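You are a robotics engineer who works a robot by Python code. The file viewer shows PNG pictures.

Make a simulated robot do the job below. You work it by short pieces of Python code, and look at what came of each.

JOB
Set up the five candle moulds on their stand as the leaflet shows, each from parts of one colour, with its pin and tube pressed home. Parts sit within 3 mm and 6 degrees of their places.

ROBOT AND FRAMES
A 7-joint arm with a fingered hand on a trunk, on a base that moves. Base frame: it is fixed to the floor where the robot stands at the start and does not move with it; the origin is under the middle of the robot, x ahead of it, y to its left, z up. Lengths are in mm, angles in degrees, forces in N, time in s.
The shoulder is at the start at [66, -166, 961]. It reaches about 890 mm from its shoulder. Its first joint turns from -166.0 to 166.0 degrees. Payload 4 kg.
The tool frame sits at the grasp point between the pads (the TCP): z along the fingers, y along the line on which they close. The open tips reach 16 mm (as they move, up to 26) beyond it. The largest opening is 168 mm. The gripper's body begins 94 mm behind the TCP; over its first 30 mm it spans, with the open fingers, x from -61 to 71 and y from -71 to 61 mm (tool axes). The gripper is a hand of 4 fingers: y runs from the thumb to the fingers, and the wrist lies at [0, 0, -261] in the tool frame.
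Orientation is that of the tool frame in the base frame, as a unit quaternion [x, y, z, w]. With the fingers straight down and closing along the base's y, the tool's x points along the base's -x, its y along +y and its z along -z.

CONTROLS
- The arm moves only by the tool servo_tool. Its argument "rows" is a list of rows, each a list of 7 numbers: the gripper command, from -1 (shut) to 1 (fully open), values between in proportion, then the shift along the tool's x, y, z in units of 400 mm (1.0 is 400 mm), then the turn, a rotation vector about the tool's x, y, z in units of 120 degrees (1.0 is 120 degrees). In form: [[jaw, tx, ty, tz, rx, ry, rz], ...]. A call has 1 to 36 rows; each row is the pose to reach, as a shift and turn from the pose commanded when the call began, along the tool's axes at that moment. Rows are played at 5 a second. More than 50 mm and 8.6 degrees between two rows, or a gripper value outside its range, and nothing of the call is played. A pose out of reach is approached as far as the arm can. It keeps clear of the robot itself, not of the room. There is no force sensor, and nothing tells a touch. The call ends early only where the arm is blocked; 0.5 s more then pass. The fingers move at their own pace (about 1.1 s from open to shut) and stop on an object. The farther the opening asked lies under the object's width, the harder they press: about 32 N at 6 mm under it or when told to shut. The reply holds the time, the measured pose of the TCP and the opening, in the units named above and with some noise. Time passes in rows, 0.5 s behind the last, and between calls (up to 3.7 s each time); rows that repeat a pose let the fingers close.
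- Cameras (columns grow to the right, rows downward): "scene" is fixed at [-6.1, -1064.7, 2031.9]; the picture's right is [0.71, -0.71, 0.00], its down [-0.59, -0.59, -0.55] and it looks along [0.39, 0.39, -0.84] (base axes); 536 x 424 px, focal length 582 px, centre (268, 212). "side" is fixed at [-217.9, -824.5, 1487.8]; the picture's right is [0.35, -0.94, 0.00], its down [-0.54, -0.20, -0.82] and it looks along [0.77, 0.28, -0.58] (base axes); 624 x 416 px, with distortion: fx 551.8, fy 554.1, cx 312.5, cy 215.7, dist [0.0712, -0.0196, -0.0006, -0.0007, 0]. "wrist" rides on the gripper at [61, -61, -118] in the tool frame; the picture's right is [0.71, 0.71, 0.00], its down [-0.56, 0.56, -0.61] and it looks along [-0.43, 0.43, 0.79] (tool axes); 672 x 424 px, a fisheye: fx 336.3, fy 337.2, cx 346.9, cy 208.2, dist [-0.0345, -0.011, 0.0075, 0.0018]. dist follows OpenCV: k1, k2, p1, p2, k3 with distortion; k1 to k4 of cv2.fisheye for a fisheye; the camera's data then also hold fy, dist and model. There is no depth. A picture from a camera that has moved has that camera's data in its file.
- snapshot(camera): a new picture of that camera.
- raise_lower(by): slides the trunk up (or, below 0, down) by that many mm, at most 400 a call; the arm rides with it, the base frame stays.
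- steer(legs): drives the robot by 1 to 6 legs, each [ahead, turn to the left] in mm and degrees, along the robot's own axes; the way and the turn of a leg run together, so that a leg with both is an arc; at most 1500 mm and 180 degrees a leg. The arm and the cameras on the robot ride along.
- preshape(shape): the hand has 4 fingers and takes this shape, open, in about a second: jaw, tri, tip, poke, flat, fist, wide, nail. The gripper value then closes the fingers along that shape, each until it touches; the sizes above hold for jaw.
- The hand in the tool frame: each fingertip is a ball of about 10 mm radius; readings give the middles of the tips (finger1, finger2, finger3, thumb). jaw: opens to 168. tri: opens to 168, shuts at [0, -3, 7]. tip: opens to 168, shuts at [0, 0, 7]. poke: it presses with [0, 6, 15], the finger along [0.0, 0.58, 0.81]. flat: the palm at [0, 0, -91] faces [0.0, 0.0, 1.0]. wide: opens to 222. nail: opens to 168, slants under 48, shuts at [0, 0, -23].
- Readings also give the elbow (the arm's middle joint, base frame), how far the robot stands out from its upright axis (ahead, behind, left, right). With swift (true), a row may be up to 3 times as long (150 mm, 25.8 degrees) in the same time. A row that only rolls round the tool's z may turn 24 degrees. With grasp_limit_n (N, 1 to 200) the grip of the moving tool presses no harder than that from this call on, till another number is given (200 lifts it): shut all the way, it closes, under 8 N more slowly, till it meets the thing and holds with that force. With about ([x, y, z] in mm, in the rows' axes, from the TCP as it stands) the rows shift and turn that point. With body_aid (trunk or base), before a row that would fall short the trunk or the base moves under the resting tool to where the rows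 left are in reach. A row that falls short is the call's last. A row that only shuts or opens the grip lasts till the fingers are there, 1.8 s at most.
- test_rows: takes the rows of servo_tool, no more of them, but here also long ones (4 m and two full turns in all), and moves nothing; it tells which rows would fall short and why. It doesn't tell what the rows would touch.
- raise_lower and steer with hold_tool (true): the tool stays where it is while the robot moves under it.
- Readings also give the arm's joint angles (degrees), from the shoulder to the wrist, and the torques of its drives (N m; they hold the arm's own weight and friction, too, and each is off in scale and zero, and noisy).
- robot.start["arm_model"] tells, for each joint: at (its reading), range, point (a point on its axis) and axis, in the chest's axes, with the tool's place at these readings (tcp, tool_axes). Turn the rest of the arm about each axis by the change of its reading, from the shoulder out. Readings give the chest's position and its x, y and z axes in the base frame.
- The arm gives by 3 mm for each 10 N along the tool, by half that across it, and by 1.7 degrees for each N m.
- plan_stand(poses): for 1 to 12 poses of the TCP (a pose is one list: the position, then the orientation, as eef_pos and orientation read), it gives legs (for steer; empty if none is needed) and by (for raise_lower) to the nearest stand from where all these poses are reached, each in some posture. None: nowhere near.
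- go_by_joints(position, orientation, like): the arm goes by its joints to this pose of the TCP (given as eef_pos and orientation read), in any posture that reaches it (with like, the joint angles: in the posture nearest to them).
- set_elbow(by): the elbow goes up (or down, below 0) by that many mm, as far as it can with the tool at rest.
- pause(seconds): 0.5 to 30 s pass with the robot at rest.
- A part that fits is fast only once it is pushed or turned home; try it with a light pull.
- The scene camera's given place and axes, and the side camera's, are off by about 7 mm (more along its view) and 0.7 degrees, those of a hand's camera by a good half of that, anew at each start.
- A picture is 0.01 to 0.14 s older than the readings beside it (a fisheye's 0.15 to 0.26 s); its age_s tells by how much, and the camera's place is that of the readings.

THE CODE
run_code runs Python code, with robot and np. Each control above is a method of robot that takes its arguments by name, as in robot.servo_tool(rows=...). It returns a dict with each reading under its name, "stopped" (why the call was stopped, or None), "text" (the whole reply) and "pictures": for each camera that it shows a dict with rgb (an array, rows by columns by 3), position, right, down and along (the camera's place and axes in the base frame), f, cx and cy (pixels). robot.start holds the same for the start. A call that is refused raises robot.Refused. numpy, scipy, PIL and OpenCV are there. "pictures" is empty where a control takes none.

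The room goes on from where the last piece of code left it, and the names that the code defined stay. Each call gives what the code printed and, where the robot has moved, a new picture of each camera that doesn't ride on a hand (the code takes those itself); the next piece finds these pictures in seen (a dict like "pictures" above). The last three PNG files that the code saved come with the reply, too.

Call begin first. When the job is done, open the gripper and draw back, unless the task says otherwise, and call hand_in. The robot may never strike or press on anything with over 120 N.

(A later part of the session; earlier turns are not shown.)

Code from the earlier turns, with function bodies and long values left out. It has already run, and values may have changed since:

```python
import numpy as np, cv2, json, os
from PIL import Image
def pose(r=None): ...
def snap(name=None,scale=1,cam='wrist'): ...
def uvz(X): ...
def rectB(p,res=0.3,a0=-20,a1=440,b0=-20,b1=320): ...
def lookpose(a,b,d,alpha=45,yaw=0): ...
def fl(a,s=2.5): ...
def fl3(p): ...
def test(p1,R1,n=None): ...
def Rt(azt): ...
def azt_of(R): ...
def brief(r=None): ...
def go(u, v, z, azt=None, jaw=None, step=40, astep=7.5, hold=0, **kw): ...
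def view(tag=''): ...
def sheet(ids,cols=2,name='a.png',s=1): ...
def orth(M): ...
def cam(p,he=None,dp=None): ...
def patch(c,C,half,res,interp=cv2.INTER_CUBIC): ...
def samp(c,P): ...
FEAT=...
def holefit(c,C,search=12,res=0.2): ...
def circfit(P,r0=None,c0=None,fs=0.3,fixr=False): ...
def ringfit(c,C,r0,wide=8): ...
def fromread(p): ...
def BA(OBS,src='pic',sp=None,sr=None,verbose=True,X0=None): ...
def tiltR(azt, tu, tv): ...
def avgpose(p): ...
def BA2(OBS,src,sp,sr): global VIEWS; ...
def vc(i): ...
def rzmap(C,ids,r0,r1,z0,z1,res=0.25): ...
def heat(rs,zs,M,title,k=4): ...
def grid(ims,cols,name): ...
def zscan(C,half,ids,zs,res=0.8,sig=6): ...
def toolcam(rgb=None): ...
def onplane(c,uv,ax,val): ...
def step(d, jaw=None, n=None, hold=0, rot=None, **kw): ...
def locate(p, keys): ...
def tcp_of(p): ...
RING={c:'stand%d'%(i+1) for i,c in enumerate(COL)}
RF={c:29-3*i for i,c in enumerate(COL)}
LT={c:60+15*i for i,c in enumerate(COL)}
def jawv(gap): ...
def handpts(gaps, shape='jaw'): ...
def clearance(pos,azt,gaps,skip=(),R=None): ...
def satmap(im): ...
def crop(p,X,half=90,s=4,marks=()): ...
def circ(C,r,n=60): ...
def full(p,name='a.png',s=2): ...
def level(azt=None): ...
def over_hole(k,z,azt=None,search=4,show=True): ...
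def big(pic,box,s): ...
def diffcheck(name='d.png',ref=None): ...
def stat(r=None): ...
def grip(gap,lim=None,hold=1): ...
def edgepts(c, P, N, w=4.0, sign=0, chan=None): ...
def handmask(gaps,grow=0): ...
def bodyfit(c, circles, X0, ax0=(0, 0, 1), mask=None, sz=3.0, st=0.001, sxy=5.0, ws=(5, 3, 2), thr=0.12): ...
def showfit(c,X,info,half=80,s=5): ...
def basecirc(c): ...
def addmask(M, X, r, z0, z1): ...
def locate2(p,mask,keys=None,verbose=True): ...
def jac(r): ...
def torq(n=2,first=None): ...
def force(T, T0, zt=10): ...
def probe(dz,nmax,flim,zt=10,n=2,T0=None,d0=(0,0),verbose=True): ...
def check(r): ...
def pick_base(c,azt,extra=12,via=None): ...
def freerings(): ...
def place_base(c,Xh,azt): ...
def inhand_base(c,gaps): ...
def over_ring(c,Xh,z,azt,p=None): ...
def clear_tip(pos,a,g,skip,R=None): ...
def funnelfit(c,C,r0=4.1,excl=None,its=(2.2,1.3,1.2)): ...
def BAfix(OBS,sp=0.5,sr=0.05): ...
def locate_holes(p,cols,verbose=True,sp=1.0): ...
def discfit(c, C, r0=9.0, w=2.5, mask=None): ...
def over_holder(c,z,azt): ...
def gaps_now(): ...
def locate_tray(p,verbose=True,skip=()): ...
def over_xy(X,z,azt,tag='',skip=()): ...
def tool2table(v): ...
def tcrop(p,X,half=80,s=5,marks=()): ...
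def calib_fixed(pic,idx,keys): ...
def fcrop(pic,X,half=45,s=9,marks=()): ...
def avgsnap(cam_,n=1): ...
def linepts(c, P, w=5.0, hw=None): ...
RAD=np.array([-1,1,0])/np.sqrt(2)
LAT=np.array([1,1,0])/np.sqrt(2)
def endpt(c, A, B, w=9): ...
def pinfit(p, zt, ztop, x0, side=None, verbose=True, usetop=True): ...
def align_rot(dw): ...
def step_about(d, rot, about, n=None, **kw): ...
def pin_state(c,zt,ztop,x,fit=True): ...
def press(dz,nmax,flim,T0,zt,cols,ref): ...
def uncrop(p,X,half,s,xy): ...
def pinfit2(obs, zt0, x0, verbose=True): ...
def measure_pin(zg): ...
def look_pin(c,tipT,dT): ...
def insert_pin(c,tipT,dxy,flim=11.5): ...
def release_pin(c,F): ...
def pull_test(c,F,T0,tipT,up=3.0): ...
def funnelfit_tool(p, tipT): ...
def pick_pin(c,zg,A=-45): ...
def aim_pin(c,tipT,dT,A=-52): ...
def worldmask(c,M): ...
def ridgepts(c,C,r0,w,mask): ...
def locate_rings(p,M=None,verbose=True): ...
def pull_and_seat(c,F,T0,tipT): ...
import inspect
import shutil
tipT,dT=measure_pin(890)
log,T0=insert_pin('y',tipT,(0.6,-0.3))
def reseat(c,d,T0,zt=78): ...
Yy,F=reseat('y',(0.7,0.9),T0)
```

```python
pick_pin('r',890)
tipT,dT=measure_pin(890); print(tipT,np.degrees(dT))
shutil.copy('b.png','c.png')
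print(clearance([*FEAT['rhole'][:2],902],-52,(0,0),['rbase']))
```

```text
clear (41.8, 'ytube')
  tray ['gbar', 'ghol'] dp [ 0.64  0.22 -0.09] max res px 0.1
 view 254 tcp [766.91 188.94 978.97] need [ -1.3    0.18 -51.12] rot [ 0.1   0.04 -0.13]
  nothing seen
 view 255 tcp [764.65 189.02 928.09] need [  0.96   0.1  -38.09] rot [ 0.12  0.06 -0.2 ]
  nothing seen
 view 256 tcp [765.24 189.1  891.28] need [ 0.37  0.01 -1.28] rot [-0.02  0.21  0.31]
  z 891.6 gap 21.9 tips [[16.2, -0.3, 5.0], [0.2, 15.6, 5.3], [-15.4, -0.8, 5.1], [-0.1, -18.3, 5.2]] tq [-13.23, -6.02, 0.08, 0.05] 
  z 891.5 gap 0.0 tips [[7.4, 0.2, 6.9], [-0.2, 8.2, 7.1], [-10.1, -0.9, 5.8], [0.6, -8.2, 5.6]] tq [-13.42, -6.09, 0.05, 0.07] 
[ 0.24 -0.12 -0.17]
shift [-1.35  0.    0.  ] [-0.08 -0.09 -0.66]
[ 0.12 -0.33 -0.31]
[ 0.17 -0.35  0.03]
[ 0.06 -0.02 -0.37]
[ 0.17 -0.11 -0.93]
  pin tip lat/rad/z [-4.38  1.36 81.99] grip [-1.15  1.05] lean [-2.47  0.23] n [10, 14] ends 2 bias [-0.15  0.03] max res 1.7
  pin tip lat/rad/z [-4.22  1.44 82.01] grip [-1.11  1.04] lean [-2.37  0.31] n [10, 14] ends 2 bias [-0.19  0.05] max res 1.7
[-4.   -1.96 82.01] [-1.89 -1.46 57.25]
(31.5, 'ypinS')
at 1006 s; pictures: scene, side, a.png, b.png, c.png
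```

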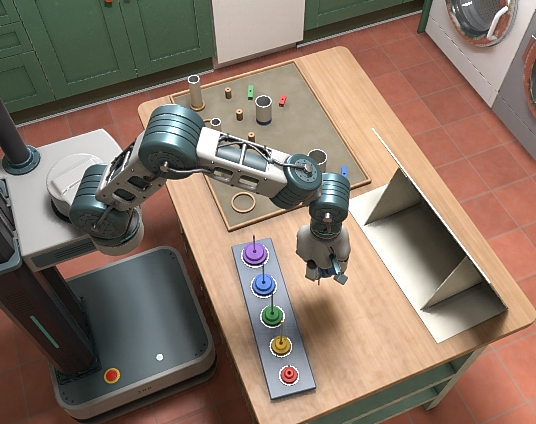

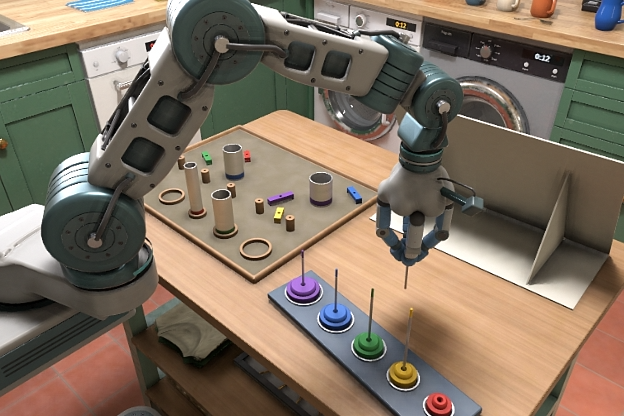

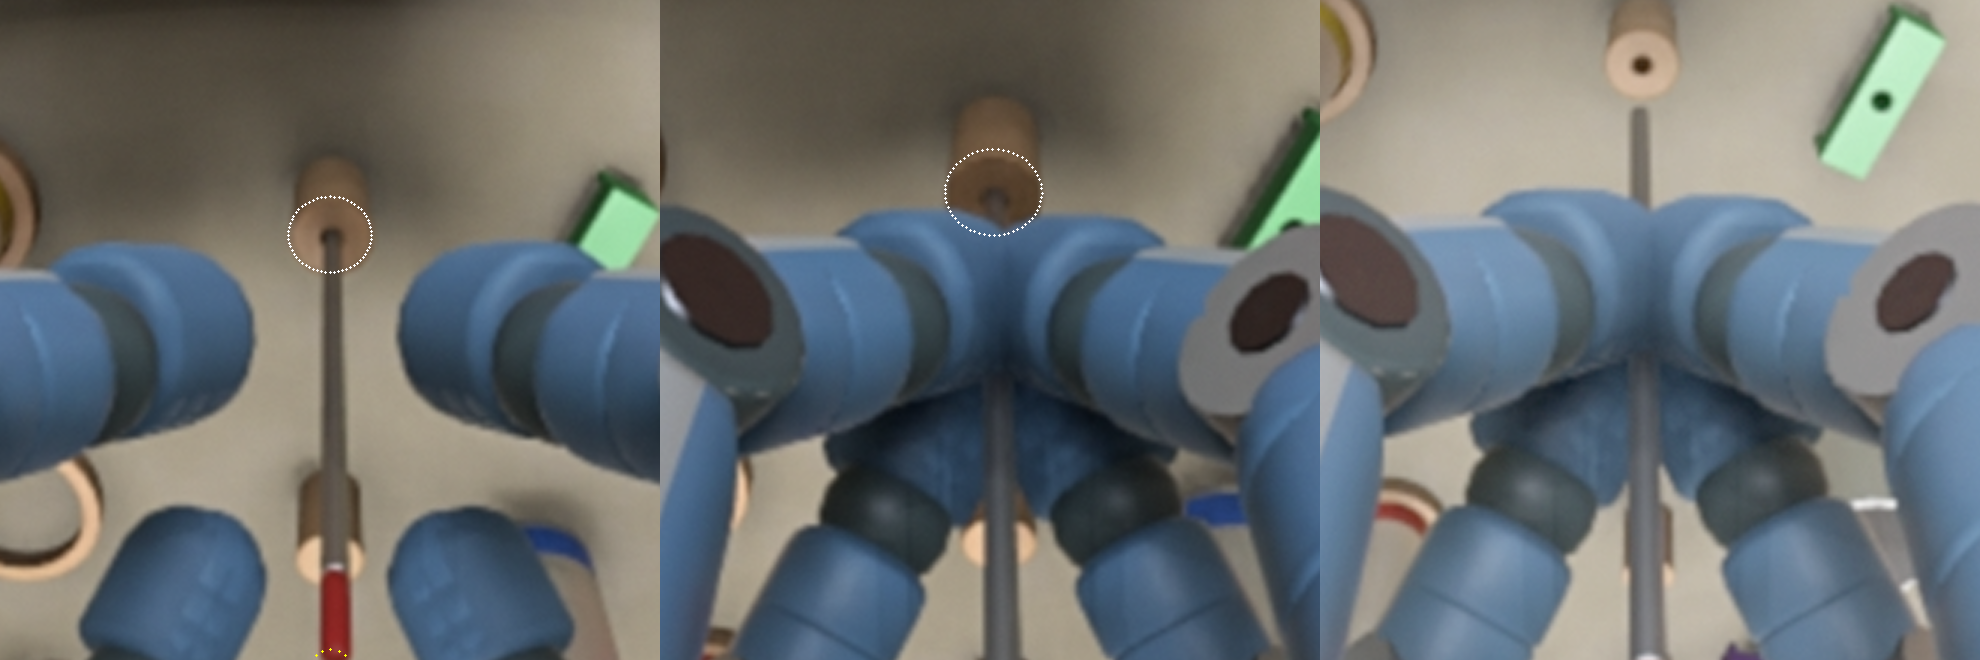

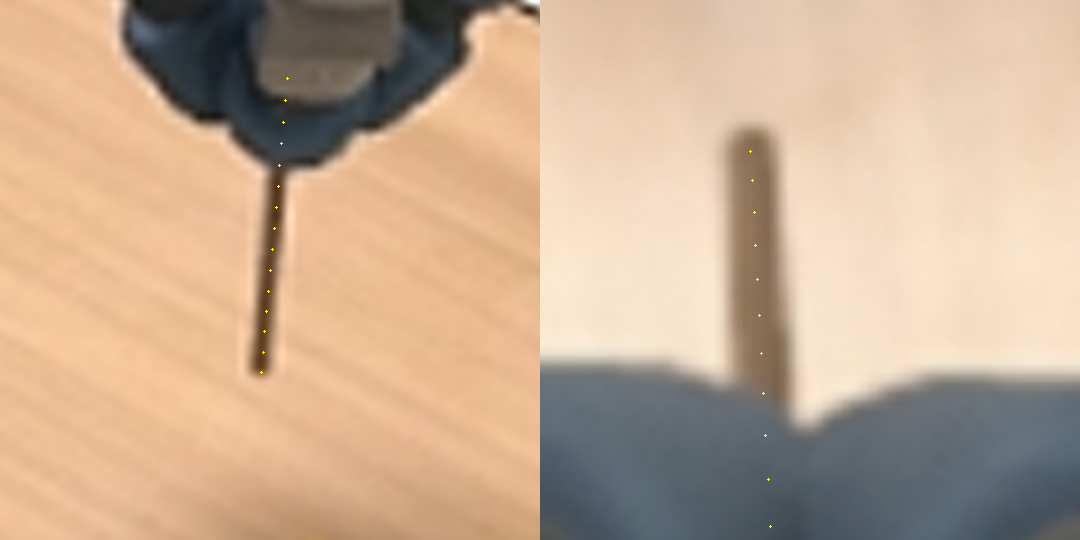

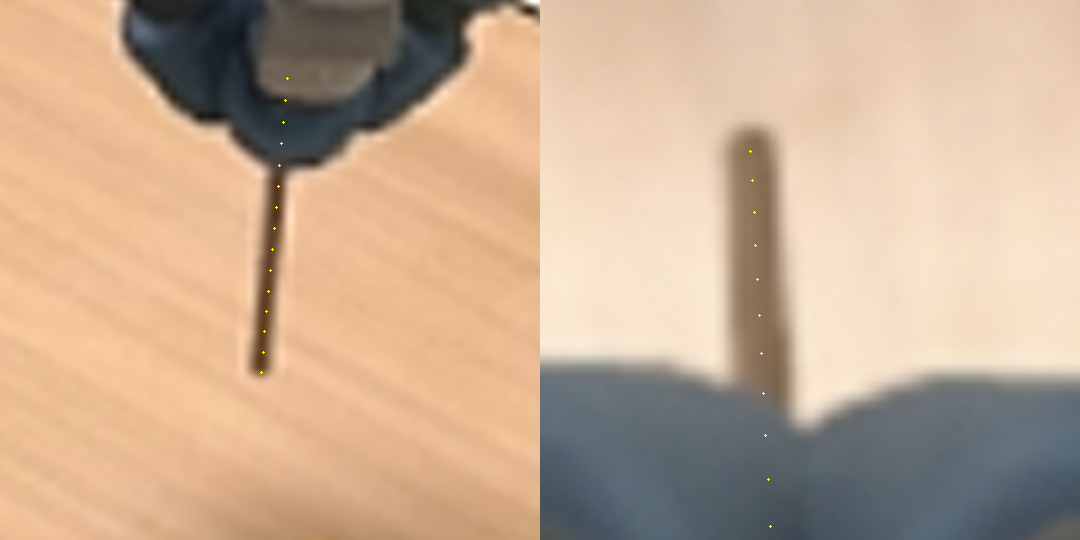

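```python
p=aim_pin('r',tipT,dT)
```

```text
holes ['r'] dp [-0.16 -1.01  0.37] res px [-0.   0.1]
[ 594.74 -637.52  869.61] [ 3.3   2.21 -9.61] [ 0.04 -2.37  0.  ]
  holes ['r'] dp [-0.92  0.11 -0.02] res px [-0.1  0. ]
[ 596.65 -636.13  860.39] [ 1.38  0.82 -7.39] [ 0.11 -0.09  0.  ]
  holes ['r'] dp [ 0.06 -0.07  0.03] res px [0. 0.]
[ 598.3  -635.96  853.14] [ -0.26   0.64 -12.14] [ 0.11 -0.07  0.  ]
  no holes seen
tip - hole [-1.2  -0.21  4.02] lean [-0.1  -0.16]
at 1019 s; pictures: scene, side, b.png
```

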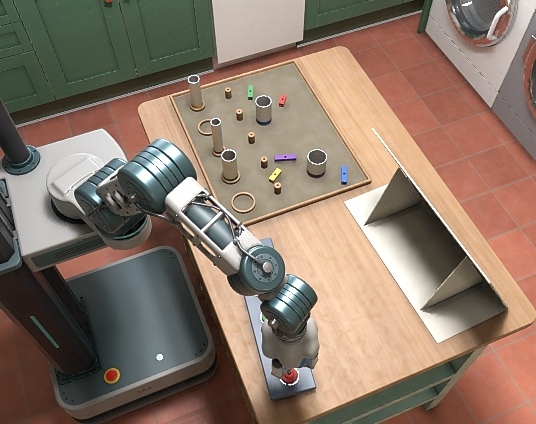

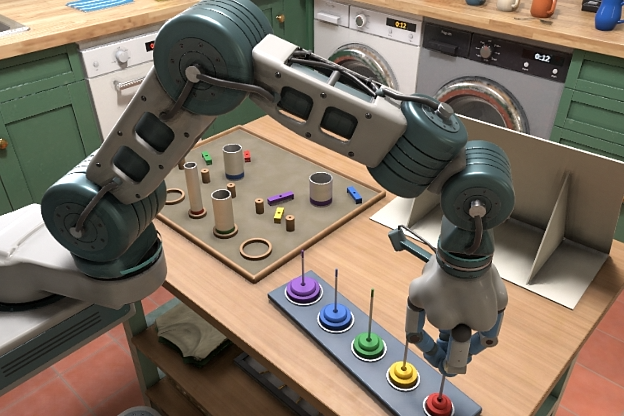

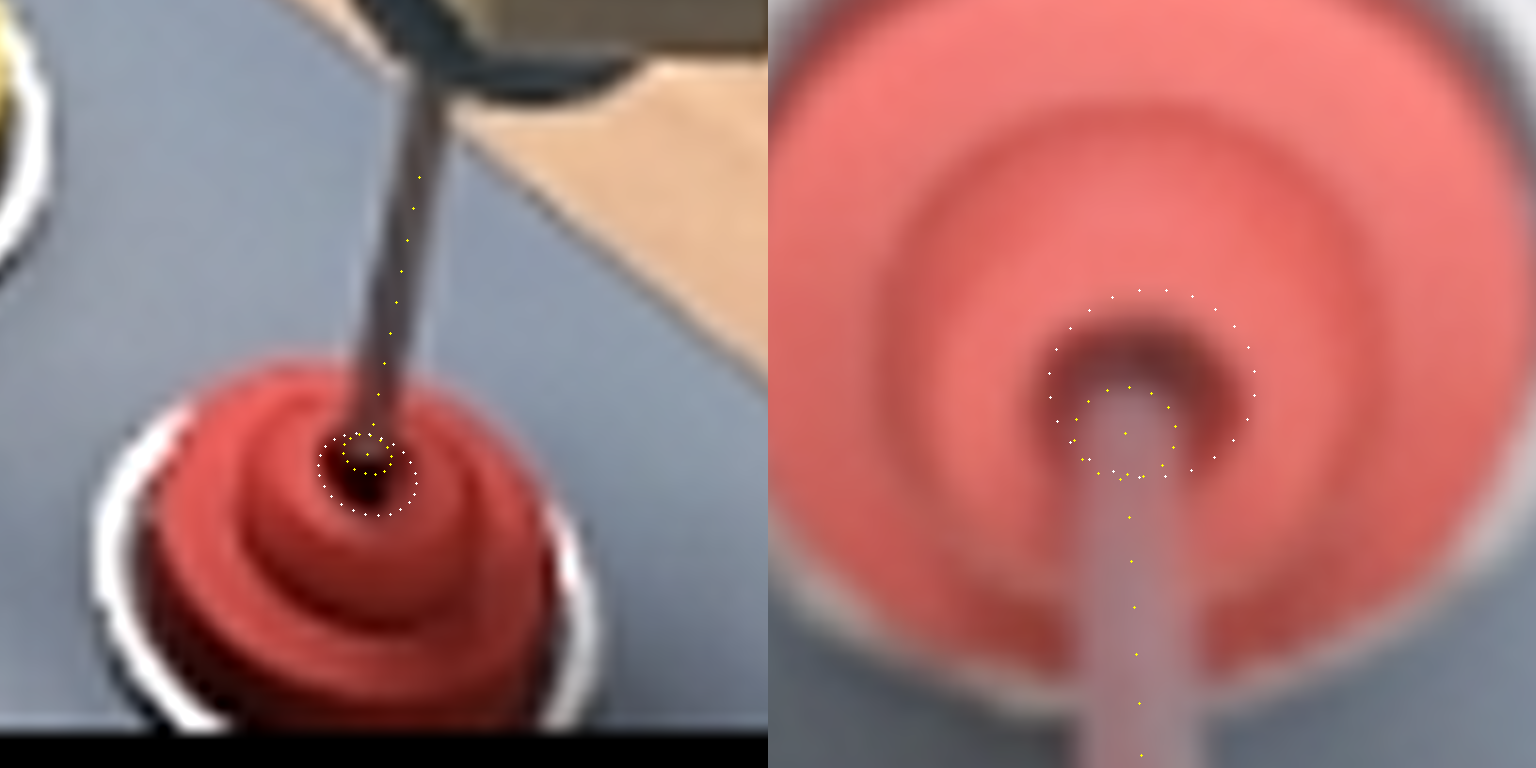

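```python
log,T0=insert_pin('r',tipT,(0.4,-0.6))
if log[-1][1]<823.5 and log[-1][2][2]>11:
    Y=pull_and_seat('r',log[-1][2],T0,tipT)
```

```text
z 837.6 F [ 0.02 -0.03  0.  ] 
  z 836.4 F [ 0.   -0.06 -0.22] 
  z 835.2 F [ 0.07 -0.07 -0.41] 
  z 833.0 F [ 0.02 -0.05  0.34] 
  z 831.5 F [0.04 0.09 1.78] 
  z 830.9 F [ 0.1  -0.1   1.25] 
  z 829.6 F [0.02 0.08 1.87] 
  z 827.8 F [-0.03 -0.02  2.15] 
  z 827.5 F [-0.01 -0.1   3.41] 
  z 827.0 F [-0.01  0.03  4.02] 
  z 825.4 F [-0.15 -0.04  6.01] 
  z 823.6 F [-0.13  0.01  4.95] 
  z 822.7 F [-0.07  0.09  4.86] 
  z 820.5 F [-0.1  -0.02  5.17] 
  z 821.0 F [-0.17 -0.1   7.88] 
  z 820.9 F [-0.01  0.06 10.44] 
  z 820.6 F [-0.14 -0.06 12.2 ] 
  tcp z 902.8 hole lat/rad in hand -4.65 1.94 F [-0.25 -0.17  2.56]
  tcp z 904.0 hole lat/rad in hand -4.64 1.04 F [-0.15 -0.13 -0.6 ]
  tcp z 906.0 hole lat/rad in hand -4.65 0.96 F [ 0.01 -0.06 -0.14]
  hangs at [0.13 0.6 ] 0.7708333333333334
at 1047 s; pictures: scene, side, b.png, c.png
```

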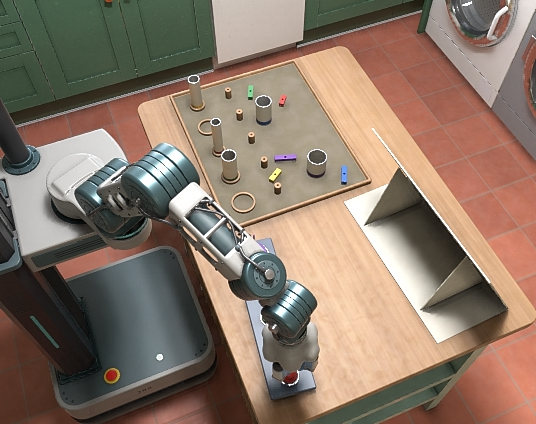

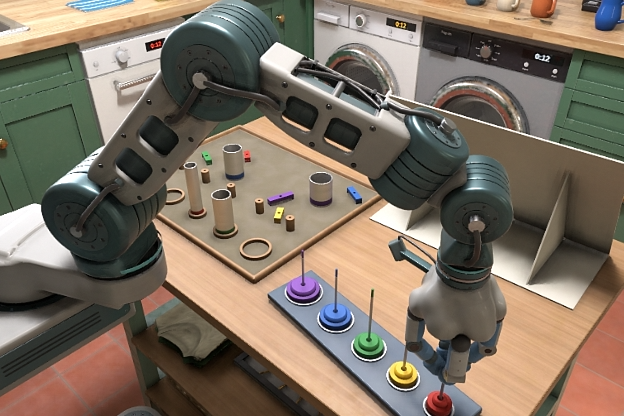

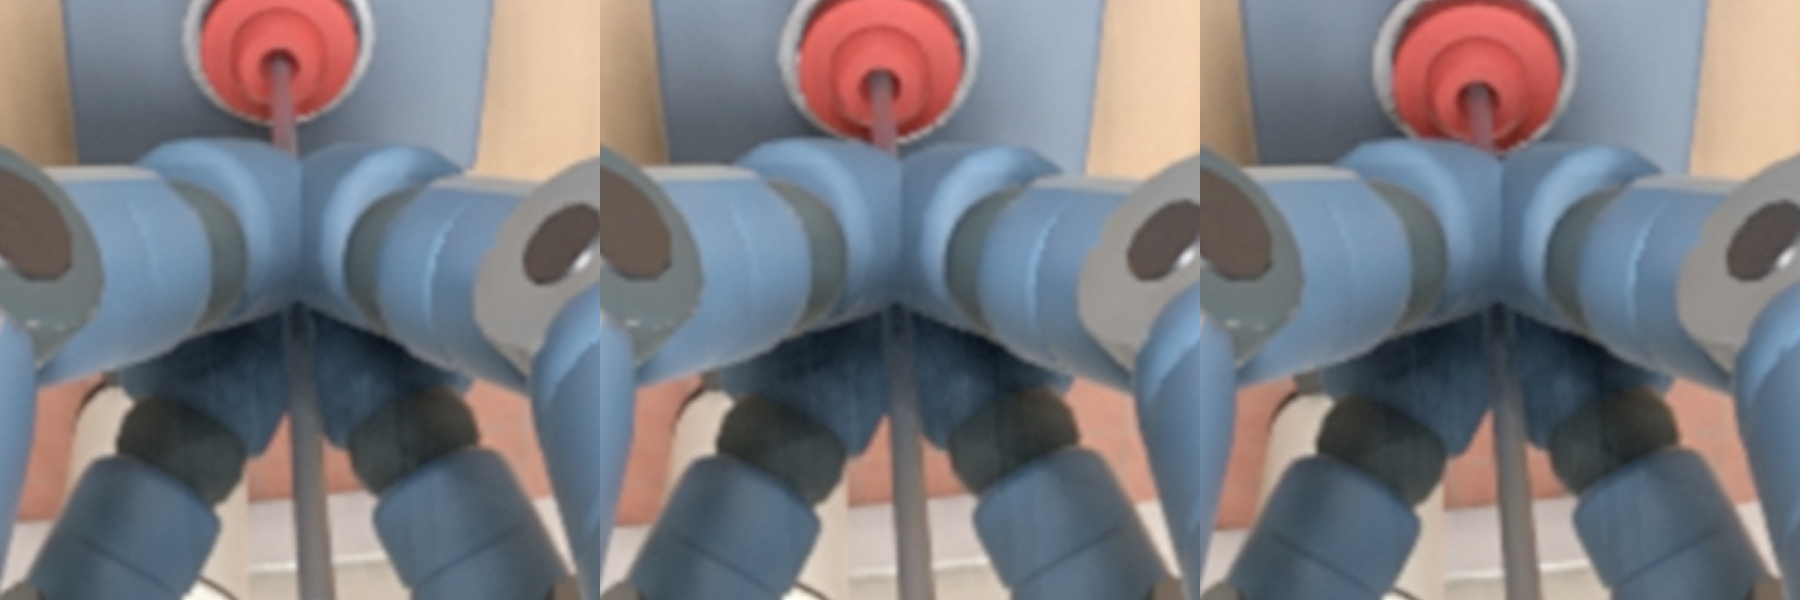

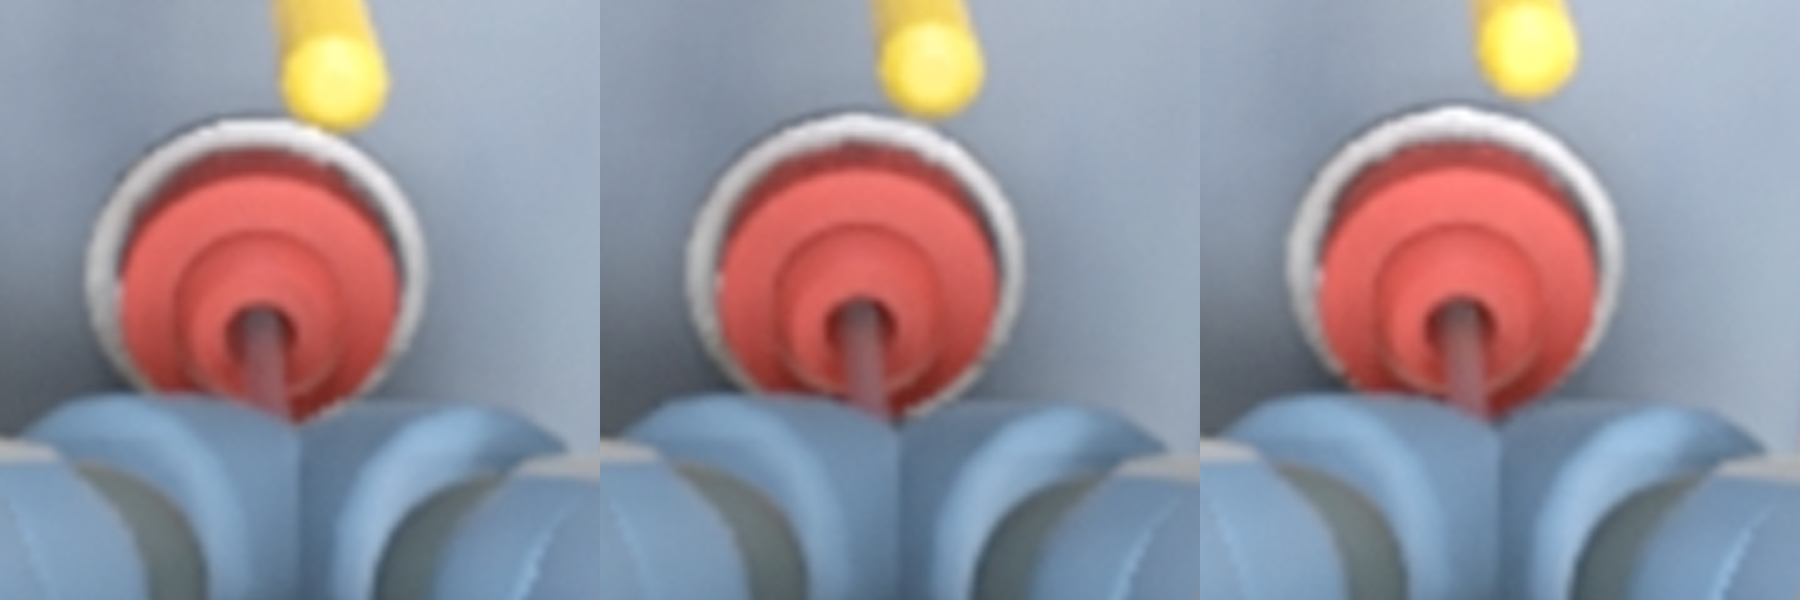

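```python
step([0,0,2.2]); p=view('pull'); locate_rings(p); t,Rw=tcp_of(p); X,rr,qq=funnelfit_tool(p,tipT+[-(dT*16)[0],-(dT*16)[1],0]); print('tcp z %.1f'%t[2],'hole lat/rad in hand %.2f %.2f'%(X@LAT,X@RAD))
Image.fromarray(tcrop(p,[0,0,tipT[2]-10],60,5)).save('c.png')
if X@RAD>0.45:
    Yr,F=reseat('r',(-0.1,-0.3),T0)
    if np.linalg.norm((Yr-FEAT[RING['r']])[:2])<1.4:
        FEAT['rhole'][:2]=Yr[:2]; release_pin('r',F)
```

```text
locate {'1': 0, '2': 0, '3': 0, '4': 31, '5': 37} mad 0.13 dp [-0.77  0.06 -0.26]
tcp z 908.3 hole lat/rad in hand -4.25 0.90
down 7.2 [-0.03 -0.19  4.69] [ 600.22 -633.83  902.4 ]
  locate {'1': 0, '2': 0, '3': 0, '4': 26, '5': 38} mad 0.10 dp [-0.83 -0.3   0.05]
offset [ 0.49 -0.37] 4.281033902595351 0.7708333333333334
  z 902.9 gap 0.0 tips [[7.3, -0.3, 7.5], [-0.5, 9.2, 7.1], [-11.1, -0.1, 6.8], [-0.5, -8.9, 6.9]] tq [-13.94, -6.02, -0.07, 0.16] 
  z 902.2 gap 33.1 tips [[25.9, -0.2, 7.1], [-0.3, 27.1, 7.0], [-26.8, 0.1, 6.0], [0.5, -27.8, 7.3]] tq [-14.72, -6.63, -0.03, 0.07]
at 1062 s; pictures: scene, side, c.png, b.png, a.png
```

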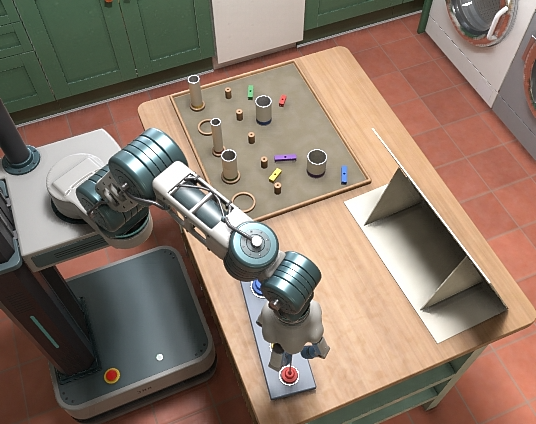

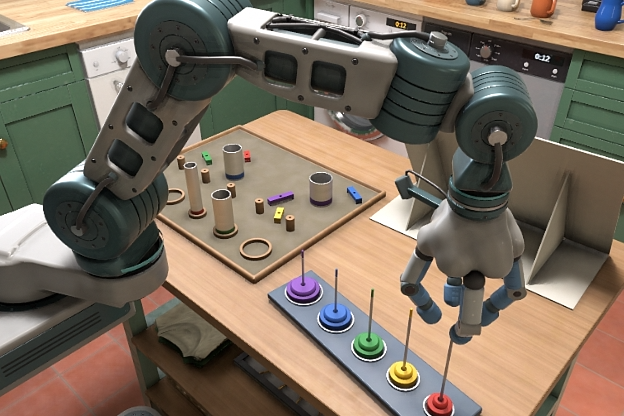

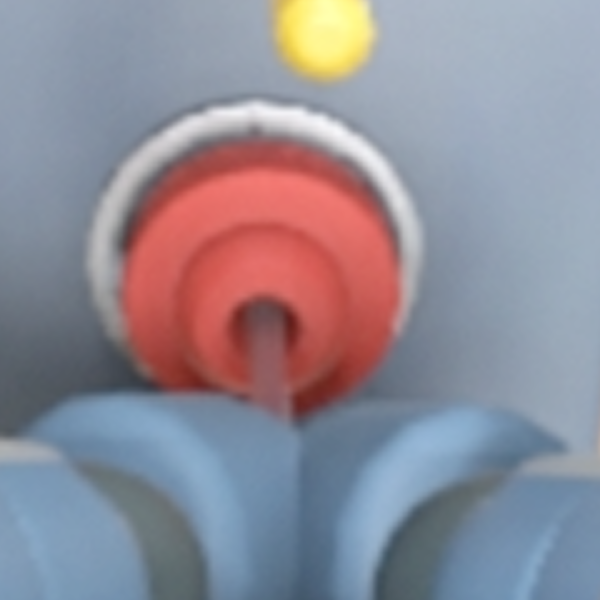

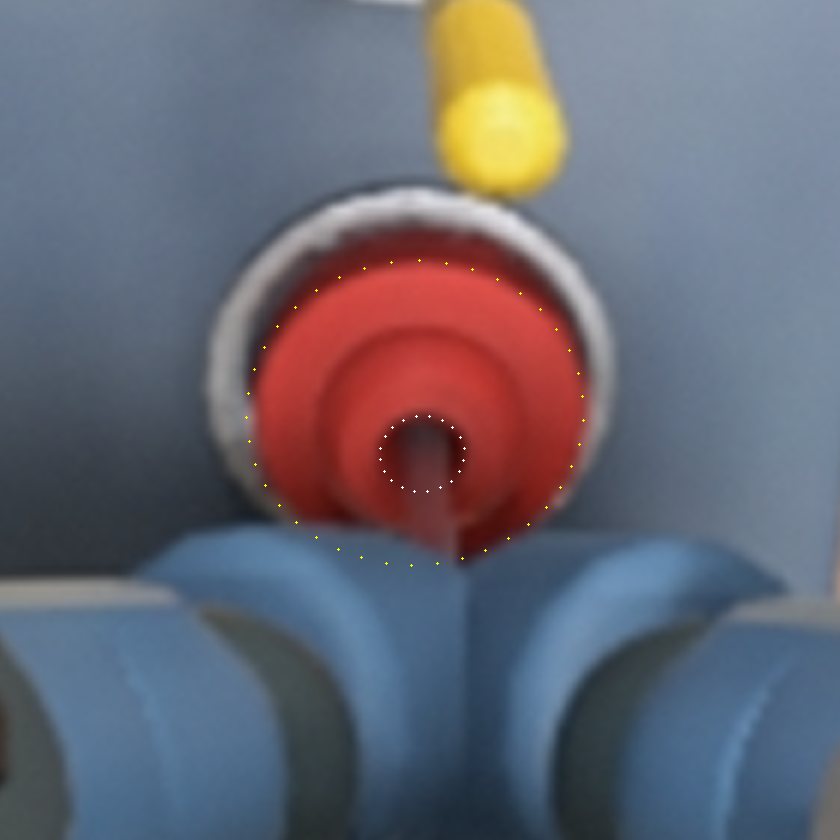

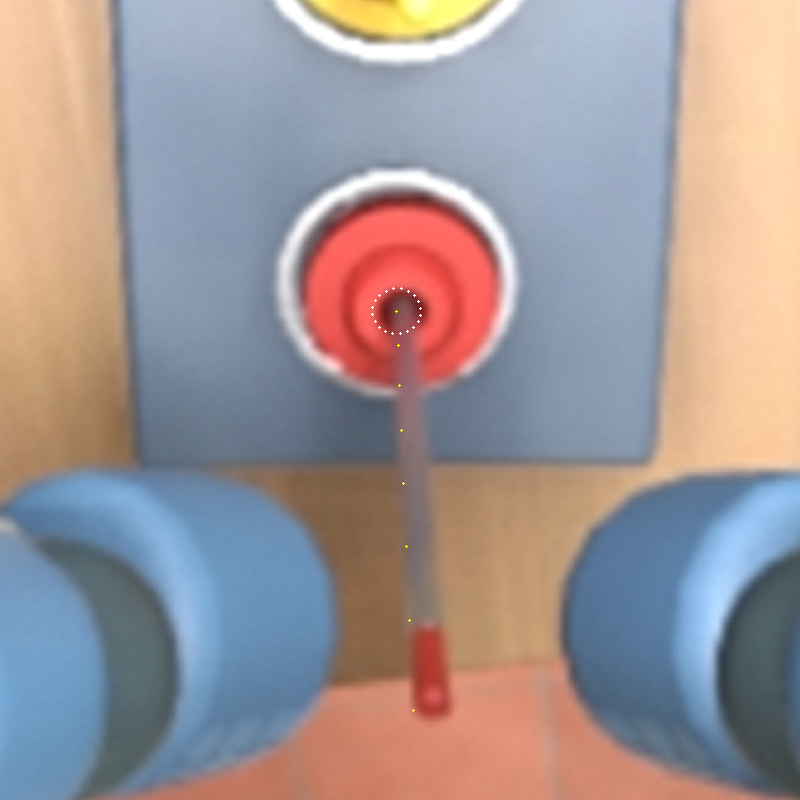

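```python
t=uvz(pose()[0]); check(go(t[0],t[1],1010,-52)); Hh=FEAT['phole']
check(go(Hh[0],Hh[1],1010,-52)); check(step([0,0,-70],n=3))
p=view('ppin'); locate_rings(p); t,Rw=tcp_of(p); print(t)
X,rr,qq=funnelfit(vc(p),Hh); print('hole',X,X-FEAT['stand1'],qq)
ax=np.array([X+[0,0,z] for z in np.linspace(0,910.5-836.8,8)])
Image.fromarray(crop(p,Hh+[0,0,35],80,5,[(ax,(255,255,0)),(circ(X,4.1,20),(255,255,255))])).save('a.png')
print(clearance([Hh[0],Hh[1],893],-52,(34,34),['ppinS','pbase']))
```

```text
locate {'1': 21, '2': 9, '3': 0, '4': 15, '5': 19} mad 0.11 dp [-0.25  0.13 -0.3 ]
[ 638.75 -337.44  938.79]
hole [ 638.8  -336.77  836.83] [-0.56  1.55 16.69] 0.9583333333333334
(44.7, 'bpinS')
at 1066 s; pictures: scene, side, a.png
```

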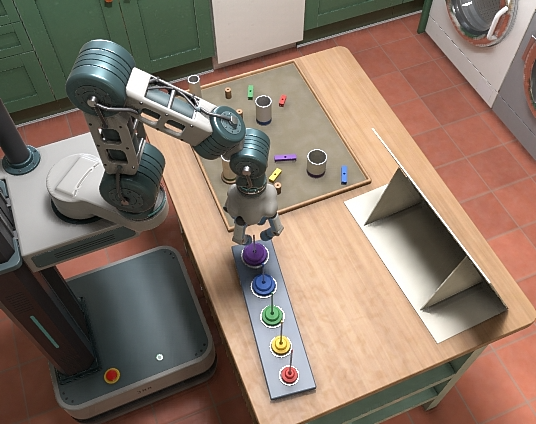

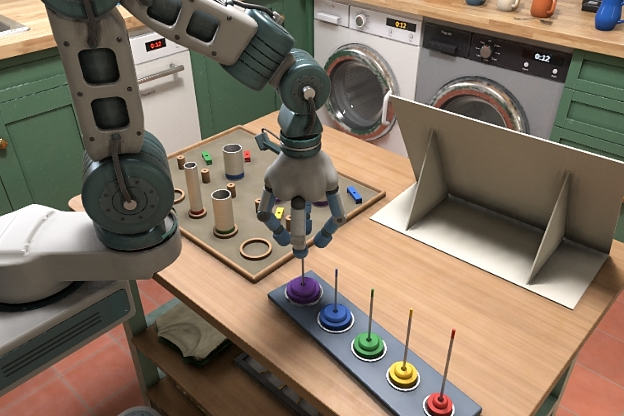

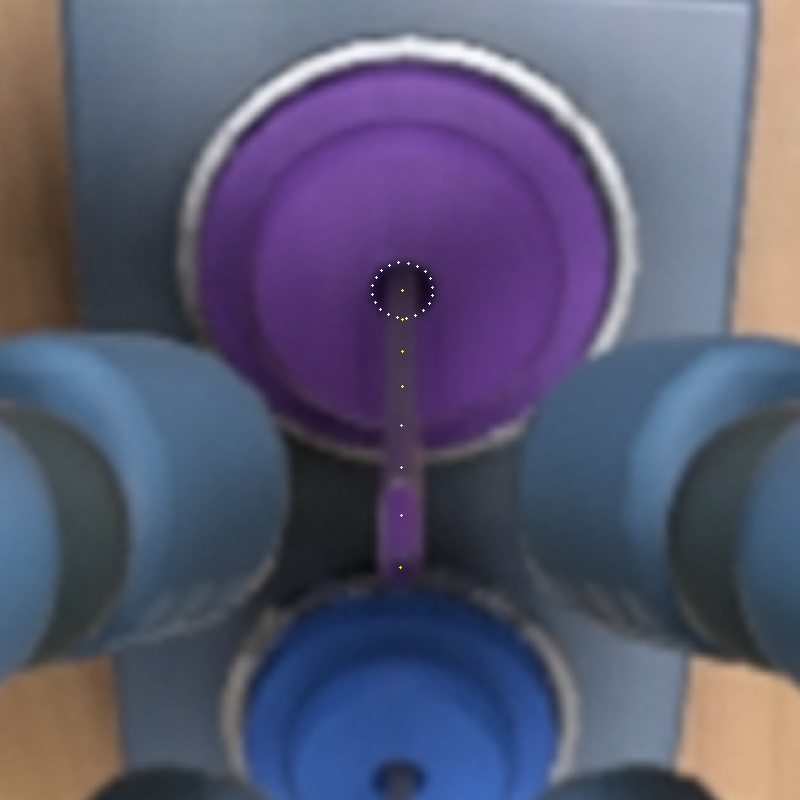

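```python
FEAT['phole'][:2]=X[:2]
check(step([X[0]-t[0],X[1]-t[1],894-t[2]],n=3))
p=view('ppin'); locate_rings(p); t,Rw=tcp_of(p); print(t-X)
if np.hypot(*(t-X)[:2])>0.6: step([*(X-t)[:2],0])
grip(16); T0=torq(3); grip(0,15,hold=2); print(force(torq(2),T0))
tipT=np.array([0,0,t[2]-820.8]); dT=np.array([0,0,1.])
Y=pull_and_seat('p',np.zeros(3),T0,tipT)
```

```text
locate {'1': 13, '2': 0, '3': 15, '4': 12, '5': 18} mad 0.15 dp [-0.49 -0.35  0.13]
[-0.22 -0.56 56.49]
  z 893.1 gap 15.4 tips [[17.3, 0.2, 7.3], [-0.8, 17.9, 6.3], [-17.9, -0.3, 6.5], [0.0, -17.5, 8.0]] tq [-6.77, -5.5, -0.02, 0.05] 
  z 893.0 gap 0.0 tips [[7.8, 0.1, 6.4], [-0.3, 10.4, 7.3], [-8.8, -0.1, 6.6], [-0.1, -7.0, 7.2]] tq [-6.96, -5.29, 0.04, 0.08] 
[-0.1  -0.18 -0.47]
  tcp z 893.6 hole lat/rad in hand -0.06 0.42 F [ 0.02 -0.12 -0.94]
  tcp z 895.6 hole lat/rad in hand -0.10 0.37 F [-0.05 -0.09  0.29]
  tcp z 897.5 hole lat/rad in hand 0.05 0.51 F [-0.08 -0.07 -0.2 ]
  hangs at [-0.57 -0.04] 0.8333333333333334
at 1075 s; pictures: scene, side, c.png
```

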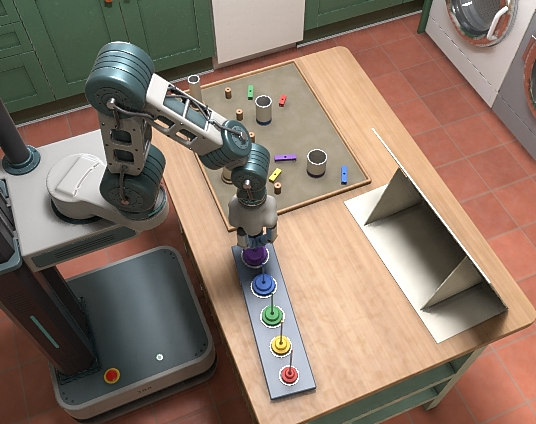

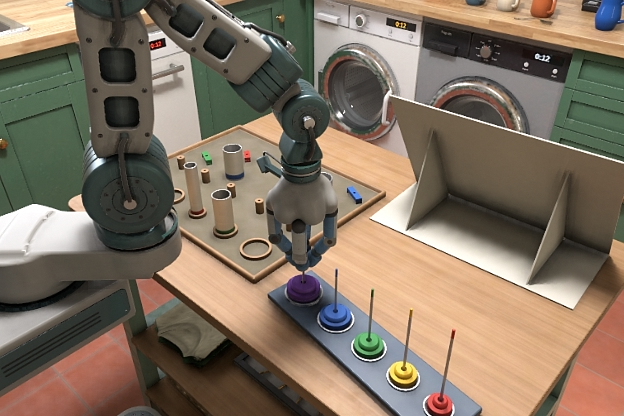

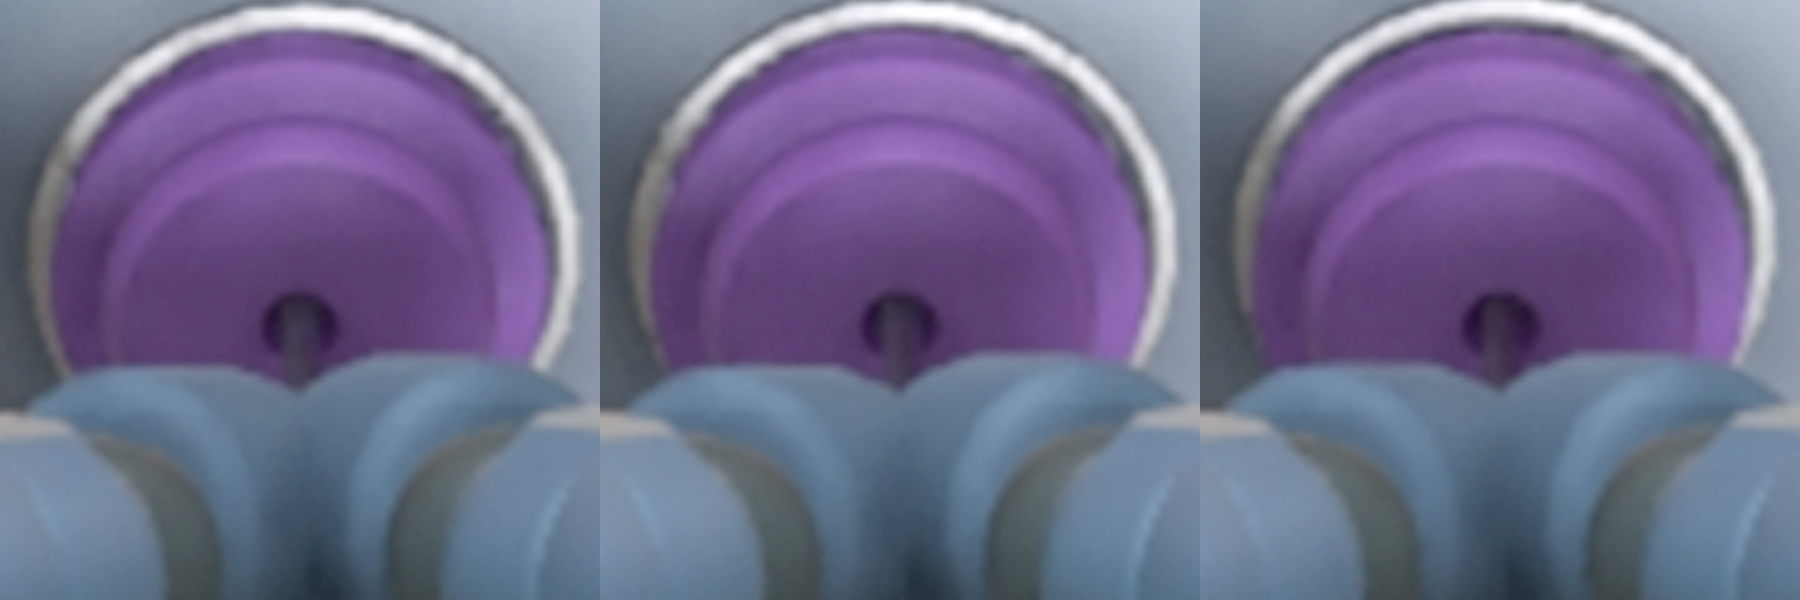

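```python
Yp,F=reseat('p',(0.5,-0.8),T0,zt=72)
if np.linalg.norm((Yp-FEAT[RING['p']])[:2])<1.4:
    FEAT['phole'][:2]=Yp[:2]; release_pin('p',F)
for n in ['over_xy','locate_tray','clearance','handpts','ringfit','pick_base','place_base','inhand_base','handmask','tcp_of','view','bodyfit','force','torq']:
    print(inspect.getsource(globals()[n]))
```

```text
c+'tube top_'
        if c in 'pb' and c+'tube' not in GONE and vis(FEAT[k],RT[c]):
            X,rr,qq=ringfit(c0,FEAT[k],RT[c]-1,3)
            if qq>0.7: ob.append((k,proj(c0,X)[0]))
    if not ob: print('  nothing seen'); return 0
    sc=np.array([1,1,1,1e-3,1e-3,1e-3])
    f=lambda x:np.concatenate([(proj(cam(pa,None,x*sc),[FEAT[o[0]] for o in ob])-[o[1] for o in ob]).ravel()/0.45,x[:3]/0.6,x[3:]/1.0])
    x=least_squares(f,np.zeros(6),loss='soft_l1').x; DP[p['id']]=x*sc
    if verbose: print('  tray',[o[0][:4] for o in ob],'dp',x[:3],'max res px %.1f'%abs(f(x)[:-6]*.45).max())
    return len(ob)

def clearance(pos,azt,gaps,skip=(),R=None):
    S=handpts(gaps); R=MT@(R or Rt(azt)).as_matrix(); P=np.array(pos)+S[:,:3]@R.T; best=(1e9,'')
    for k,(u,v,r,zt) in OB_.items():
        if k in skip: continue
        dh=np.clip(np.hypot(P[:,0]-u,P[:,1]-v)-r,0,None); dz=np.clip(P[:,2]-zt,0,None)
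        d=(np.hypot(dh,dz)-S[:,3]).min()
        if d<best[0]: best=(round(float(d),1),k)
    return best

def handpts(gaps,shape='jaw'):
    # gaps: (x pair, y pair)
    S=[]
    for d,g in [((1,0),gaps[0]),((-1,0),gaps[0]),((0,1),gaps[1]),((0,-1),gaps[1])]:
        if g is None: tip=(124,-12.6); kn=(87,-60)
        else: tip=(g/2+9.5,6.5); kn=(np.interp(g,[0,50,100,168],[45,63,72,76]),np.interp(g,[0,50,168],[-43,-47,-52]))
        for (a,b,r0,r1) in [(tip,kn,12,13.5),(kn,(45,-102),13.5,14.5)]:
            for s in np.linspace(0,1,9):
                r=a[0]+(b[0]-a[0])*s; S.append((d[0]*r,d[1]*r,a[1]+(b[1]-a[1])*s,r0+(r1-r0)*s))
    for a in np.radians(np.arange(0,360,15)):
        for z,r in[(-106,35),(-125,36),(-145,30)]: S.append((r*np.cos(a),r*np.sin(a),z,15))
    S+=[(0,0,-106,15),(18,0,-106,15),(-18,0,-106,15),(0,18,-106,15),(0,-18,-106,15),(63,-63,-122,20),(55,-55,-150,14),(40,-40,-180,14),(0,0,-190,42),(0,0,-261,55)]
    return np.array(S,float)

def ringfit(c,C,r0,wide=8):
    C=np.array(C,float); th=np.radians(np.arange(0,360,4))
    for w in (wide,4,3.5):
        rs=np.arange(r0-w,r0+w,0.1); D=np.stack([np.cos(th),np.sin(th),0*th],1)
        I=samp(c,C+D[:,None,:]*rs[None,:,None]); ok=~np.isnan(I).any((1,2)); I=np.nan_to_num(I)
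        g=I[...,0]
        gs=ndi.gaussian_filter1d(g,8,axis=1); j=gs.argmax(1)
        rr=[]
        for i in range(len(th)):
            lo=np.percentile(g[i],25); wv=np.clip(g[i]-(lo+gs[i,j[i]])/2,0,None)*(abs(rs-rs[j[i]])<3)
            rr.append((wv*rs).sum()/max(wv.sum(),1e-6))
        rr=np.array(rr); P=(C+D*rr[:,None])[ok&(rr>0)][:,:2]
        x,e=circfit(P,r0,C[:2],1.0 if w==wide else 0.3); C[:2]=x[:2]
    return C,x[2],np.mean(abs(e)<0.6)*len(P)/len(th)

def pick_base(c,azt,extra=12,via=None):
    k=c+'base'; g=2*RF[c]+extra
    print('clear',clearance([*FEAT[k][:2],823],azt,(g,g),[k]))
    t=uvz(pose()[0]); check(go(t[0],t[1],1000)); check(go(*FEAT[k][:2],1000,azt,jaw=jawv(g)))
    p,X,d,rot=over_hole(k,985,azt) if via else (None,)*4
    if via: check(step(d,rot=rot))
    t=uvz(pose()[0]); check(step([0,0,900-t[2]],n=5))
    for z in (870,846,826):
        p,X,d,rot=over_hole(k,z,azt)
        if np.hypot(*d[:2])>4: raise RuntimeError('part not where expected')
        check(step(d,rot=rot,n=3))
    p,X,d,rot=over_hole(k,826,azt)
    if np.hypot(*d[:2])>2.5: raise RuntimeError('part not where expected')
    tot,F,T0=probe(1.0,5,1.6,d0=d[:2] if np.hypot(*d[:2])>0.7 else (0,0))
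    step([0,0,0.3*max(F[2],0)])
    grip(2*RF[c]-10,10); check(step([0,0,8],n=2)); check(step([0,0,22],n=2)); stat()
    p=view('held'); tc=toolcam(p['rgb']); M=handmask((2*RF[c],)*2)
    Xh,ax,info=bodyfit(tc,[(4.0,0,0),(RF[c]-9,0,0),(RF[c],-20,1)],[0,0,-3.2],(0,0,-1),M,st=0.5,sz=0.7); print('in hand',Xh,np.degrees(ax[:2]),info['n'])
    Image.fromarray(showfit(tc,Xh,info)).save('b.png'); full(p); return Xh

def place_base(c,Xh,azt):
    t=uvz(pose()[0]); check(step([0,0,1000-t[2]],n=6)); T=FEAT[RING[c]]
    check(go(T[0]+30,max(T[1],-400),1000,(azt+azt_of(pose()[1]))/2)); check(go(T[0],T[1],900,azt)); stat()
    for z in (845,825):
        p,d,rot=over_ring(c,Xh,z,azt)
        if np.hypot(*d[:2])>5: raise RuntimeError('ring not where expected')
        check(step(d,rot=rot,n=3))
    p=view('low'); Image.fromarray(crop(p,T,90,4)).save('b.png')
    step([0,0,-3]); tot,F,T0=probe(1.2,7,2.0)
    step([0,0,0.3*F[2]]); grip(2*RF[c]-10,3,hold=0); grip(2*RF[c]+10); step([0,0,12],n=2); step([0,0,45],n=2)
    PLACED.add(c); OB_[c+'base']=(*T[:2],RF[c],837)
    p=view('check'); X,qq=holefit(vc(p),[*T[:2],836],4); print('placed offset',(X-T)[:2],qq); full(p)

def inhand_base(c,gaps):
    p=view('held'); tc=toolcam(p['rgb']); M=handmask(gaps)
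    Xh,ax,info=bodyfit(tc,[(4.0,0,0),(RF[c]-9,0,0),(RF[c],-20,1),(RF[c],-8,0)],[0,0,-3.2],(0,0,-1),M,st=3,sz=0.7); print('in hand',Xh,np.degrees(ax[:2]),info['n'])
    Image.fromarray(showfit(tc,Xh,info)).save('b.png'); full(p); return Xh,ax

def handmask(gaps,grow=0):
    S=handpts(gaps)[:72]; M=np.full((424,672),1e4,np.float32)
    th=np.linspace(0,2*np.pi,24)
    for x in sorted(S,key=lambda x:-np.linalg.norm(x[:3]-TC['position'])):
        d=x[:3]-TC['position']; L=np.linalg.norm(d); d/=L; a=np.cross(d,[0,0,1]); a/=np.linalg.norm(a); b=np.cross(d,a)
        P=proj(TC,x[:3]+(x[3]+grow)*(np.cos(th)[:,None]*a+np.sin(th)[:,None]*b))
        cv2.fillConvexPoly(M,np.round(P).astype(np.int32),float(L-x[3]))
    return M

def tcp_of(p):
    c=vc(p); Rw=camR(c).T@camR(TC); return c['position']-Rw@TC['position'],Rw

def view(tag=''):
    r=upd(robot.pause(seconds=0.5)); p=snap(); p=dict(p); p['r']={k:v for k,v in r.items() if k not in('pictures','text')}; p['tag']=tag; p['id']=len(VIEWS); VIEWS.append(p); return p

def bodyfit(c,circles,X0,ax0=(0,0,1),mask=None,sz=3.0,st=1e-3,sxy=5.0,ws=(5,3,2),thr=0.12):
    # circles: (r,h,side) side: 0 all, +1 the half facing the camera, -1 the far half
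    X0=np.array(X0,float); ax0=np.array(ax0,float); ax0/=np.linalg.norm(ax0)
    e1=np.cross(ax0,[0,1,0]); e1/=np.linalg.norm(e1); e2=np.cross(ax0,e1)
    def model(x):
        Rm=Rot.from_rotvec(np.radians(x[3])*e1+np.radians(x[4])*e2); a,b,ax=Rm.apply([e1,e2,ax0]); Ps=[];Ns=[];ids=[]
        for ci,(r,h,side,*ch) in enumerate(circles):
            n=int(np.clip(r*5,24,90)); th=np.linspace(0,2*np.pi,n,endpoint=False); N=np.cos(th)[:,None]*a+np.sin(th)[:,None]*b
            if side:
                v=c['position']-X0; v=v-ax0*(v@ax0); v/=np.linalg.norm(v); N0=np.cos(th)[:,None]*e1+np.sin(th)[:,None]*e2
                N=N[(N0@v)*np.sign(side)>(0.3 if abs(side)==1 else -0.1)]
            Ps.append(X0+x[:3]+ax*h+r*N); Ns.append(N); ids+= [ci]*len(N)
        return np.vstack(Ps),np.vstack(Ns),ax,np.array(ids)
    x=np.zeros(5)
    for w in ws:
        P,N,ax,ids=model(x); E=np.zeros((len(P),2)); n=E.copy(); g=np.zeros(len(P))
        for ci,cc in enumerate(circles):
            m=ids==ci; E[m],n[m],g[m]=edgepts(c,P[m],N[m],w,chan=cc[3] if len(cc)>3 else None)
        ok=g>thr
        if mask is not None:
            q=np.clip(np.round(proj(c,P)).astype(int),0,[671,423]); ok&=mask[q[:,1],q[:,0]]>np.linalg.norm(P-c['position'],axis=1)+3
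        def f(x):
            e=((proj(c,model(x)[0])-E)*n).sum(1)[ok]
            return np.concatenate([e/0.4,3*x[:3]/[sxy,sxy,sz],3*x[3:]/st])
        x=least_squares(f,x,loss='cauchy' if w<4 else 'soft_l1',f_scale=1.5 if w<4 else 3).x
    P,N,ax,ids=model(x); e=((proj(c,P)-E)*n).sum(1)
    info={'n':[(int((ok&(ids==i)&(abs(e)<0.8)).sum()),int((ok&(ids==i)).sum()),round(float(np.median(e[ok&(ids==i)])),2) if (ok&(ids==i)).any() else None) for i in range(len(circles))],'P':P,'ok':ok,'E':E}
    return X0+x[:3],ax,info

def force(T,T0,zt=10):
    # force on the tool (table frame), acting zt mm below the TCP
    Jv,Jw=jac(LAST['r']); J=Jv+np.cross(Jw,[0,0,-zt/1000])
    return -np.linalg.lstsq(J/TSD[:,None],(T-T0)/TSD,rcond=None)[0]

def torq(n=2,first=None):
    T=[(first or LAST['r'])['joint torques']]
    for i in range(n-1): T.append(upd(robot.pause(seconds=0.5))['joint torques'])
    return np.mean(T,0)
at 1089 s; pictures: scene, side, b.png, a.png
```

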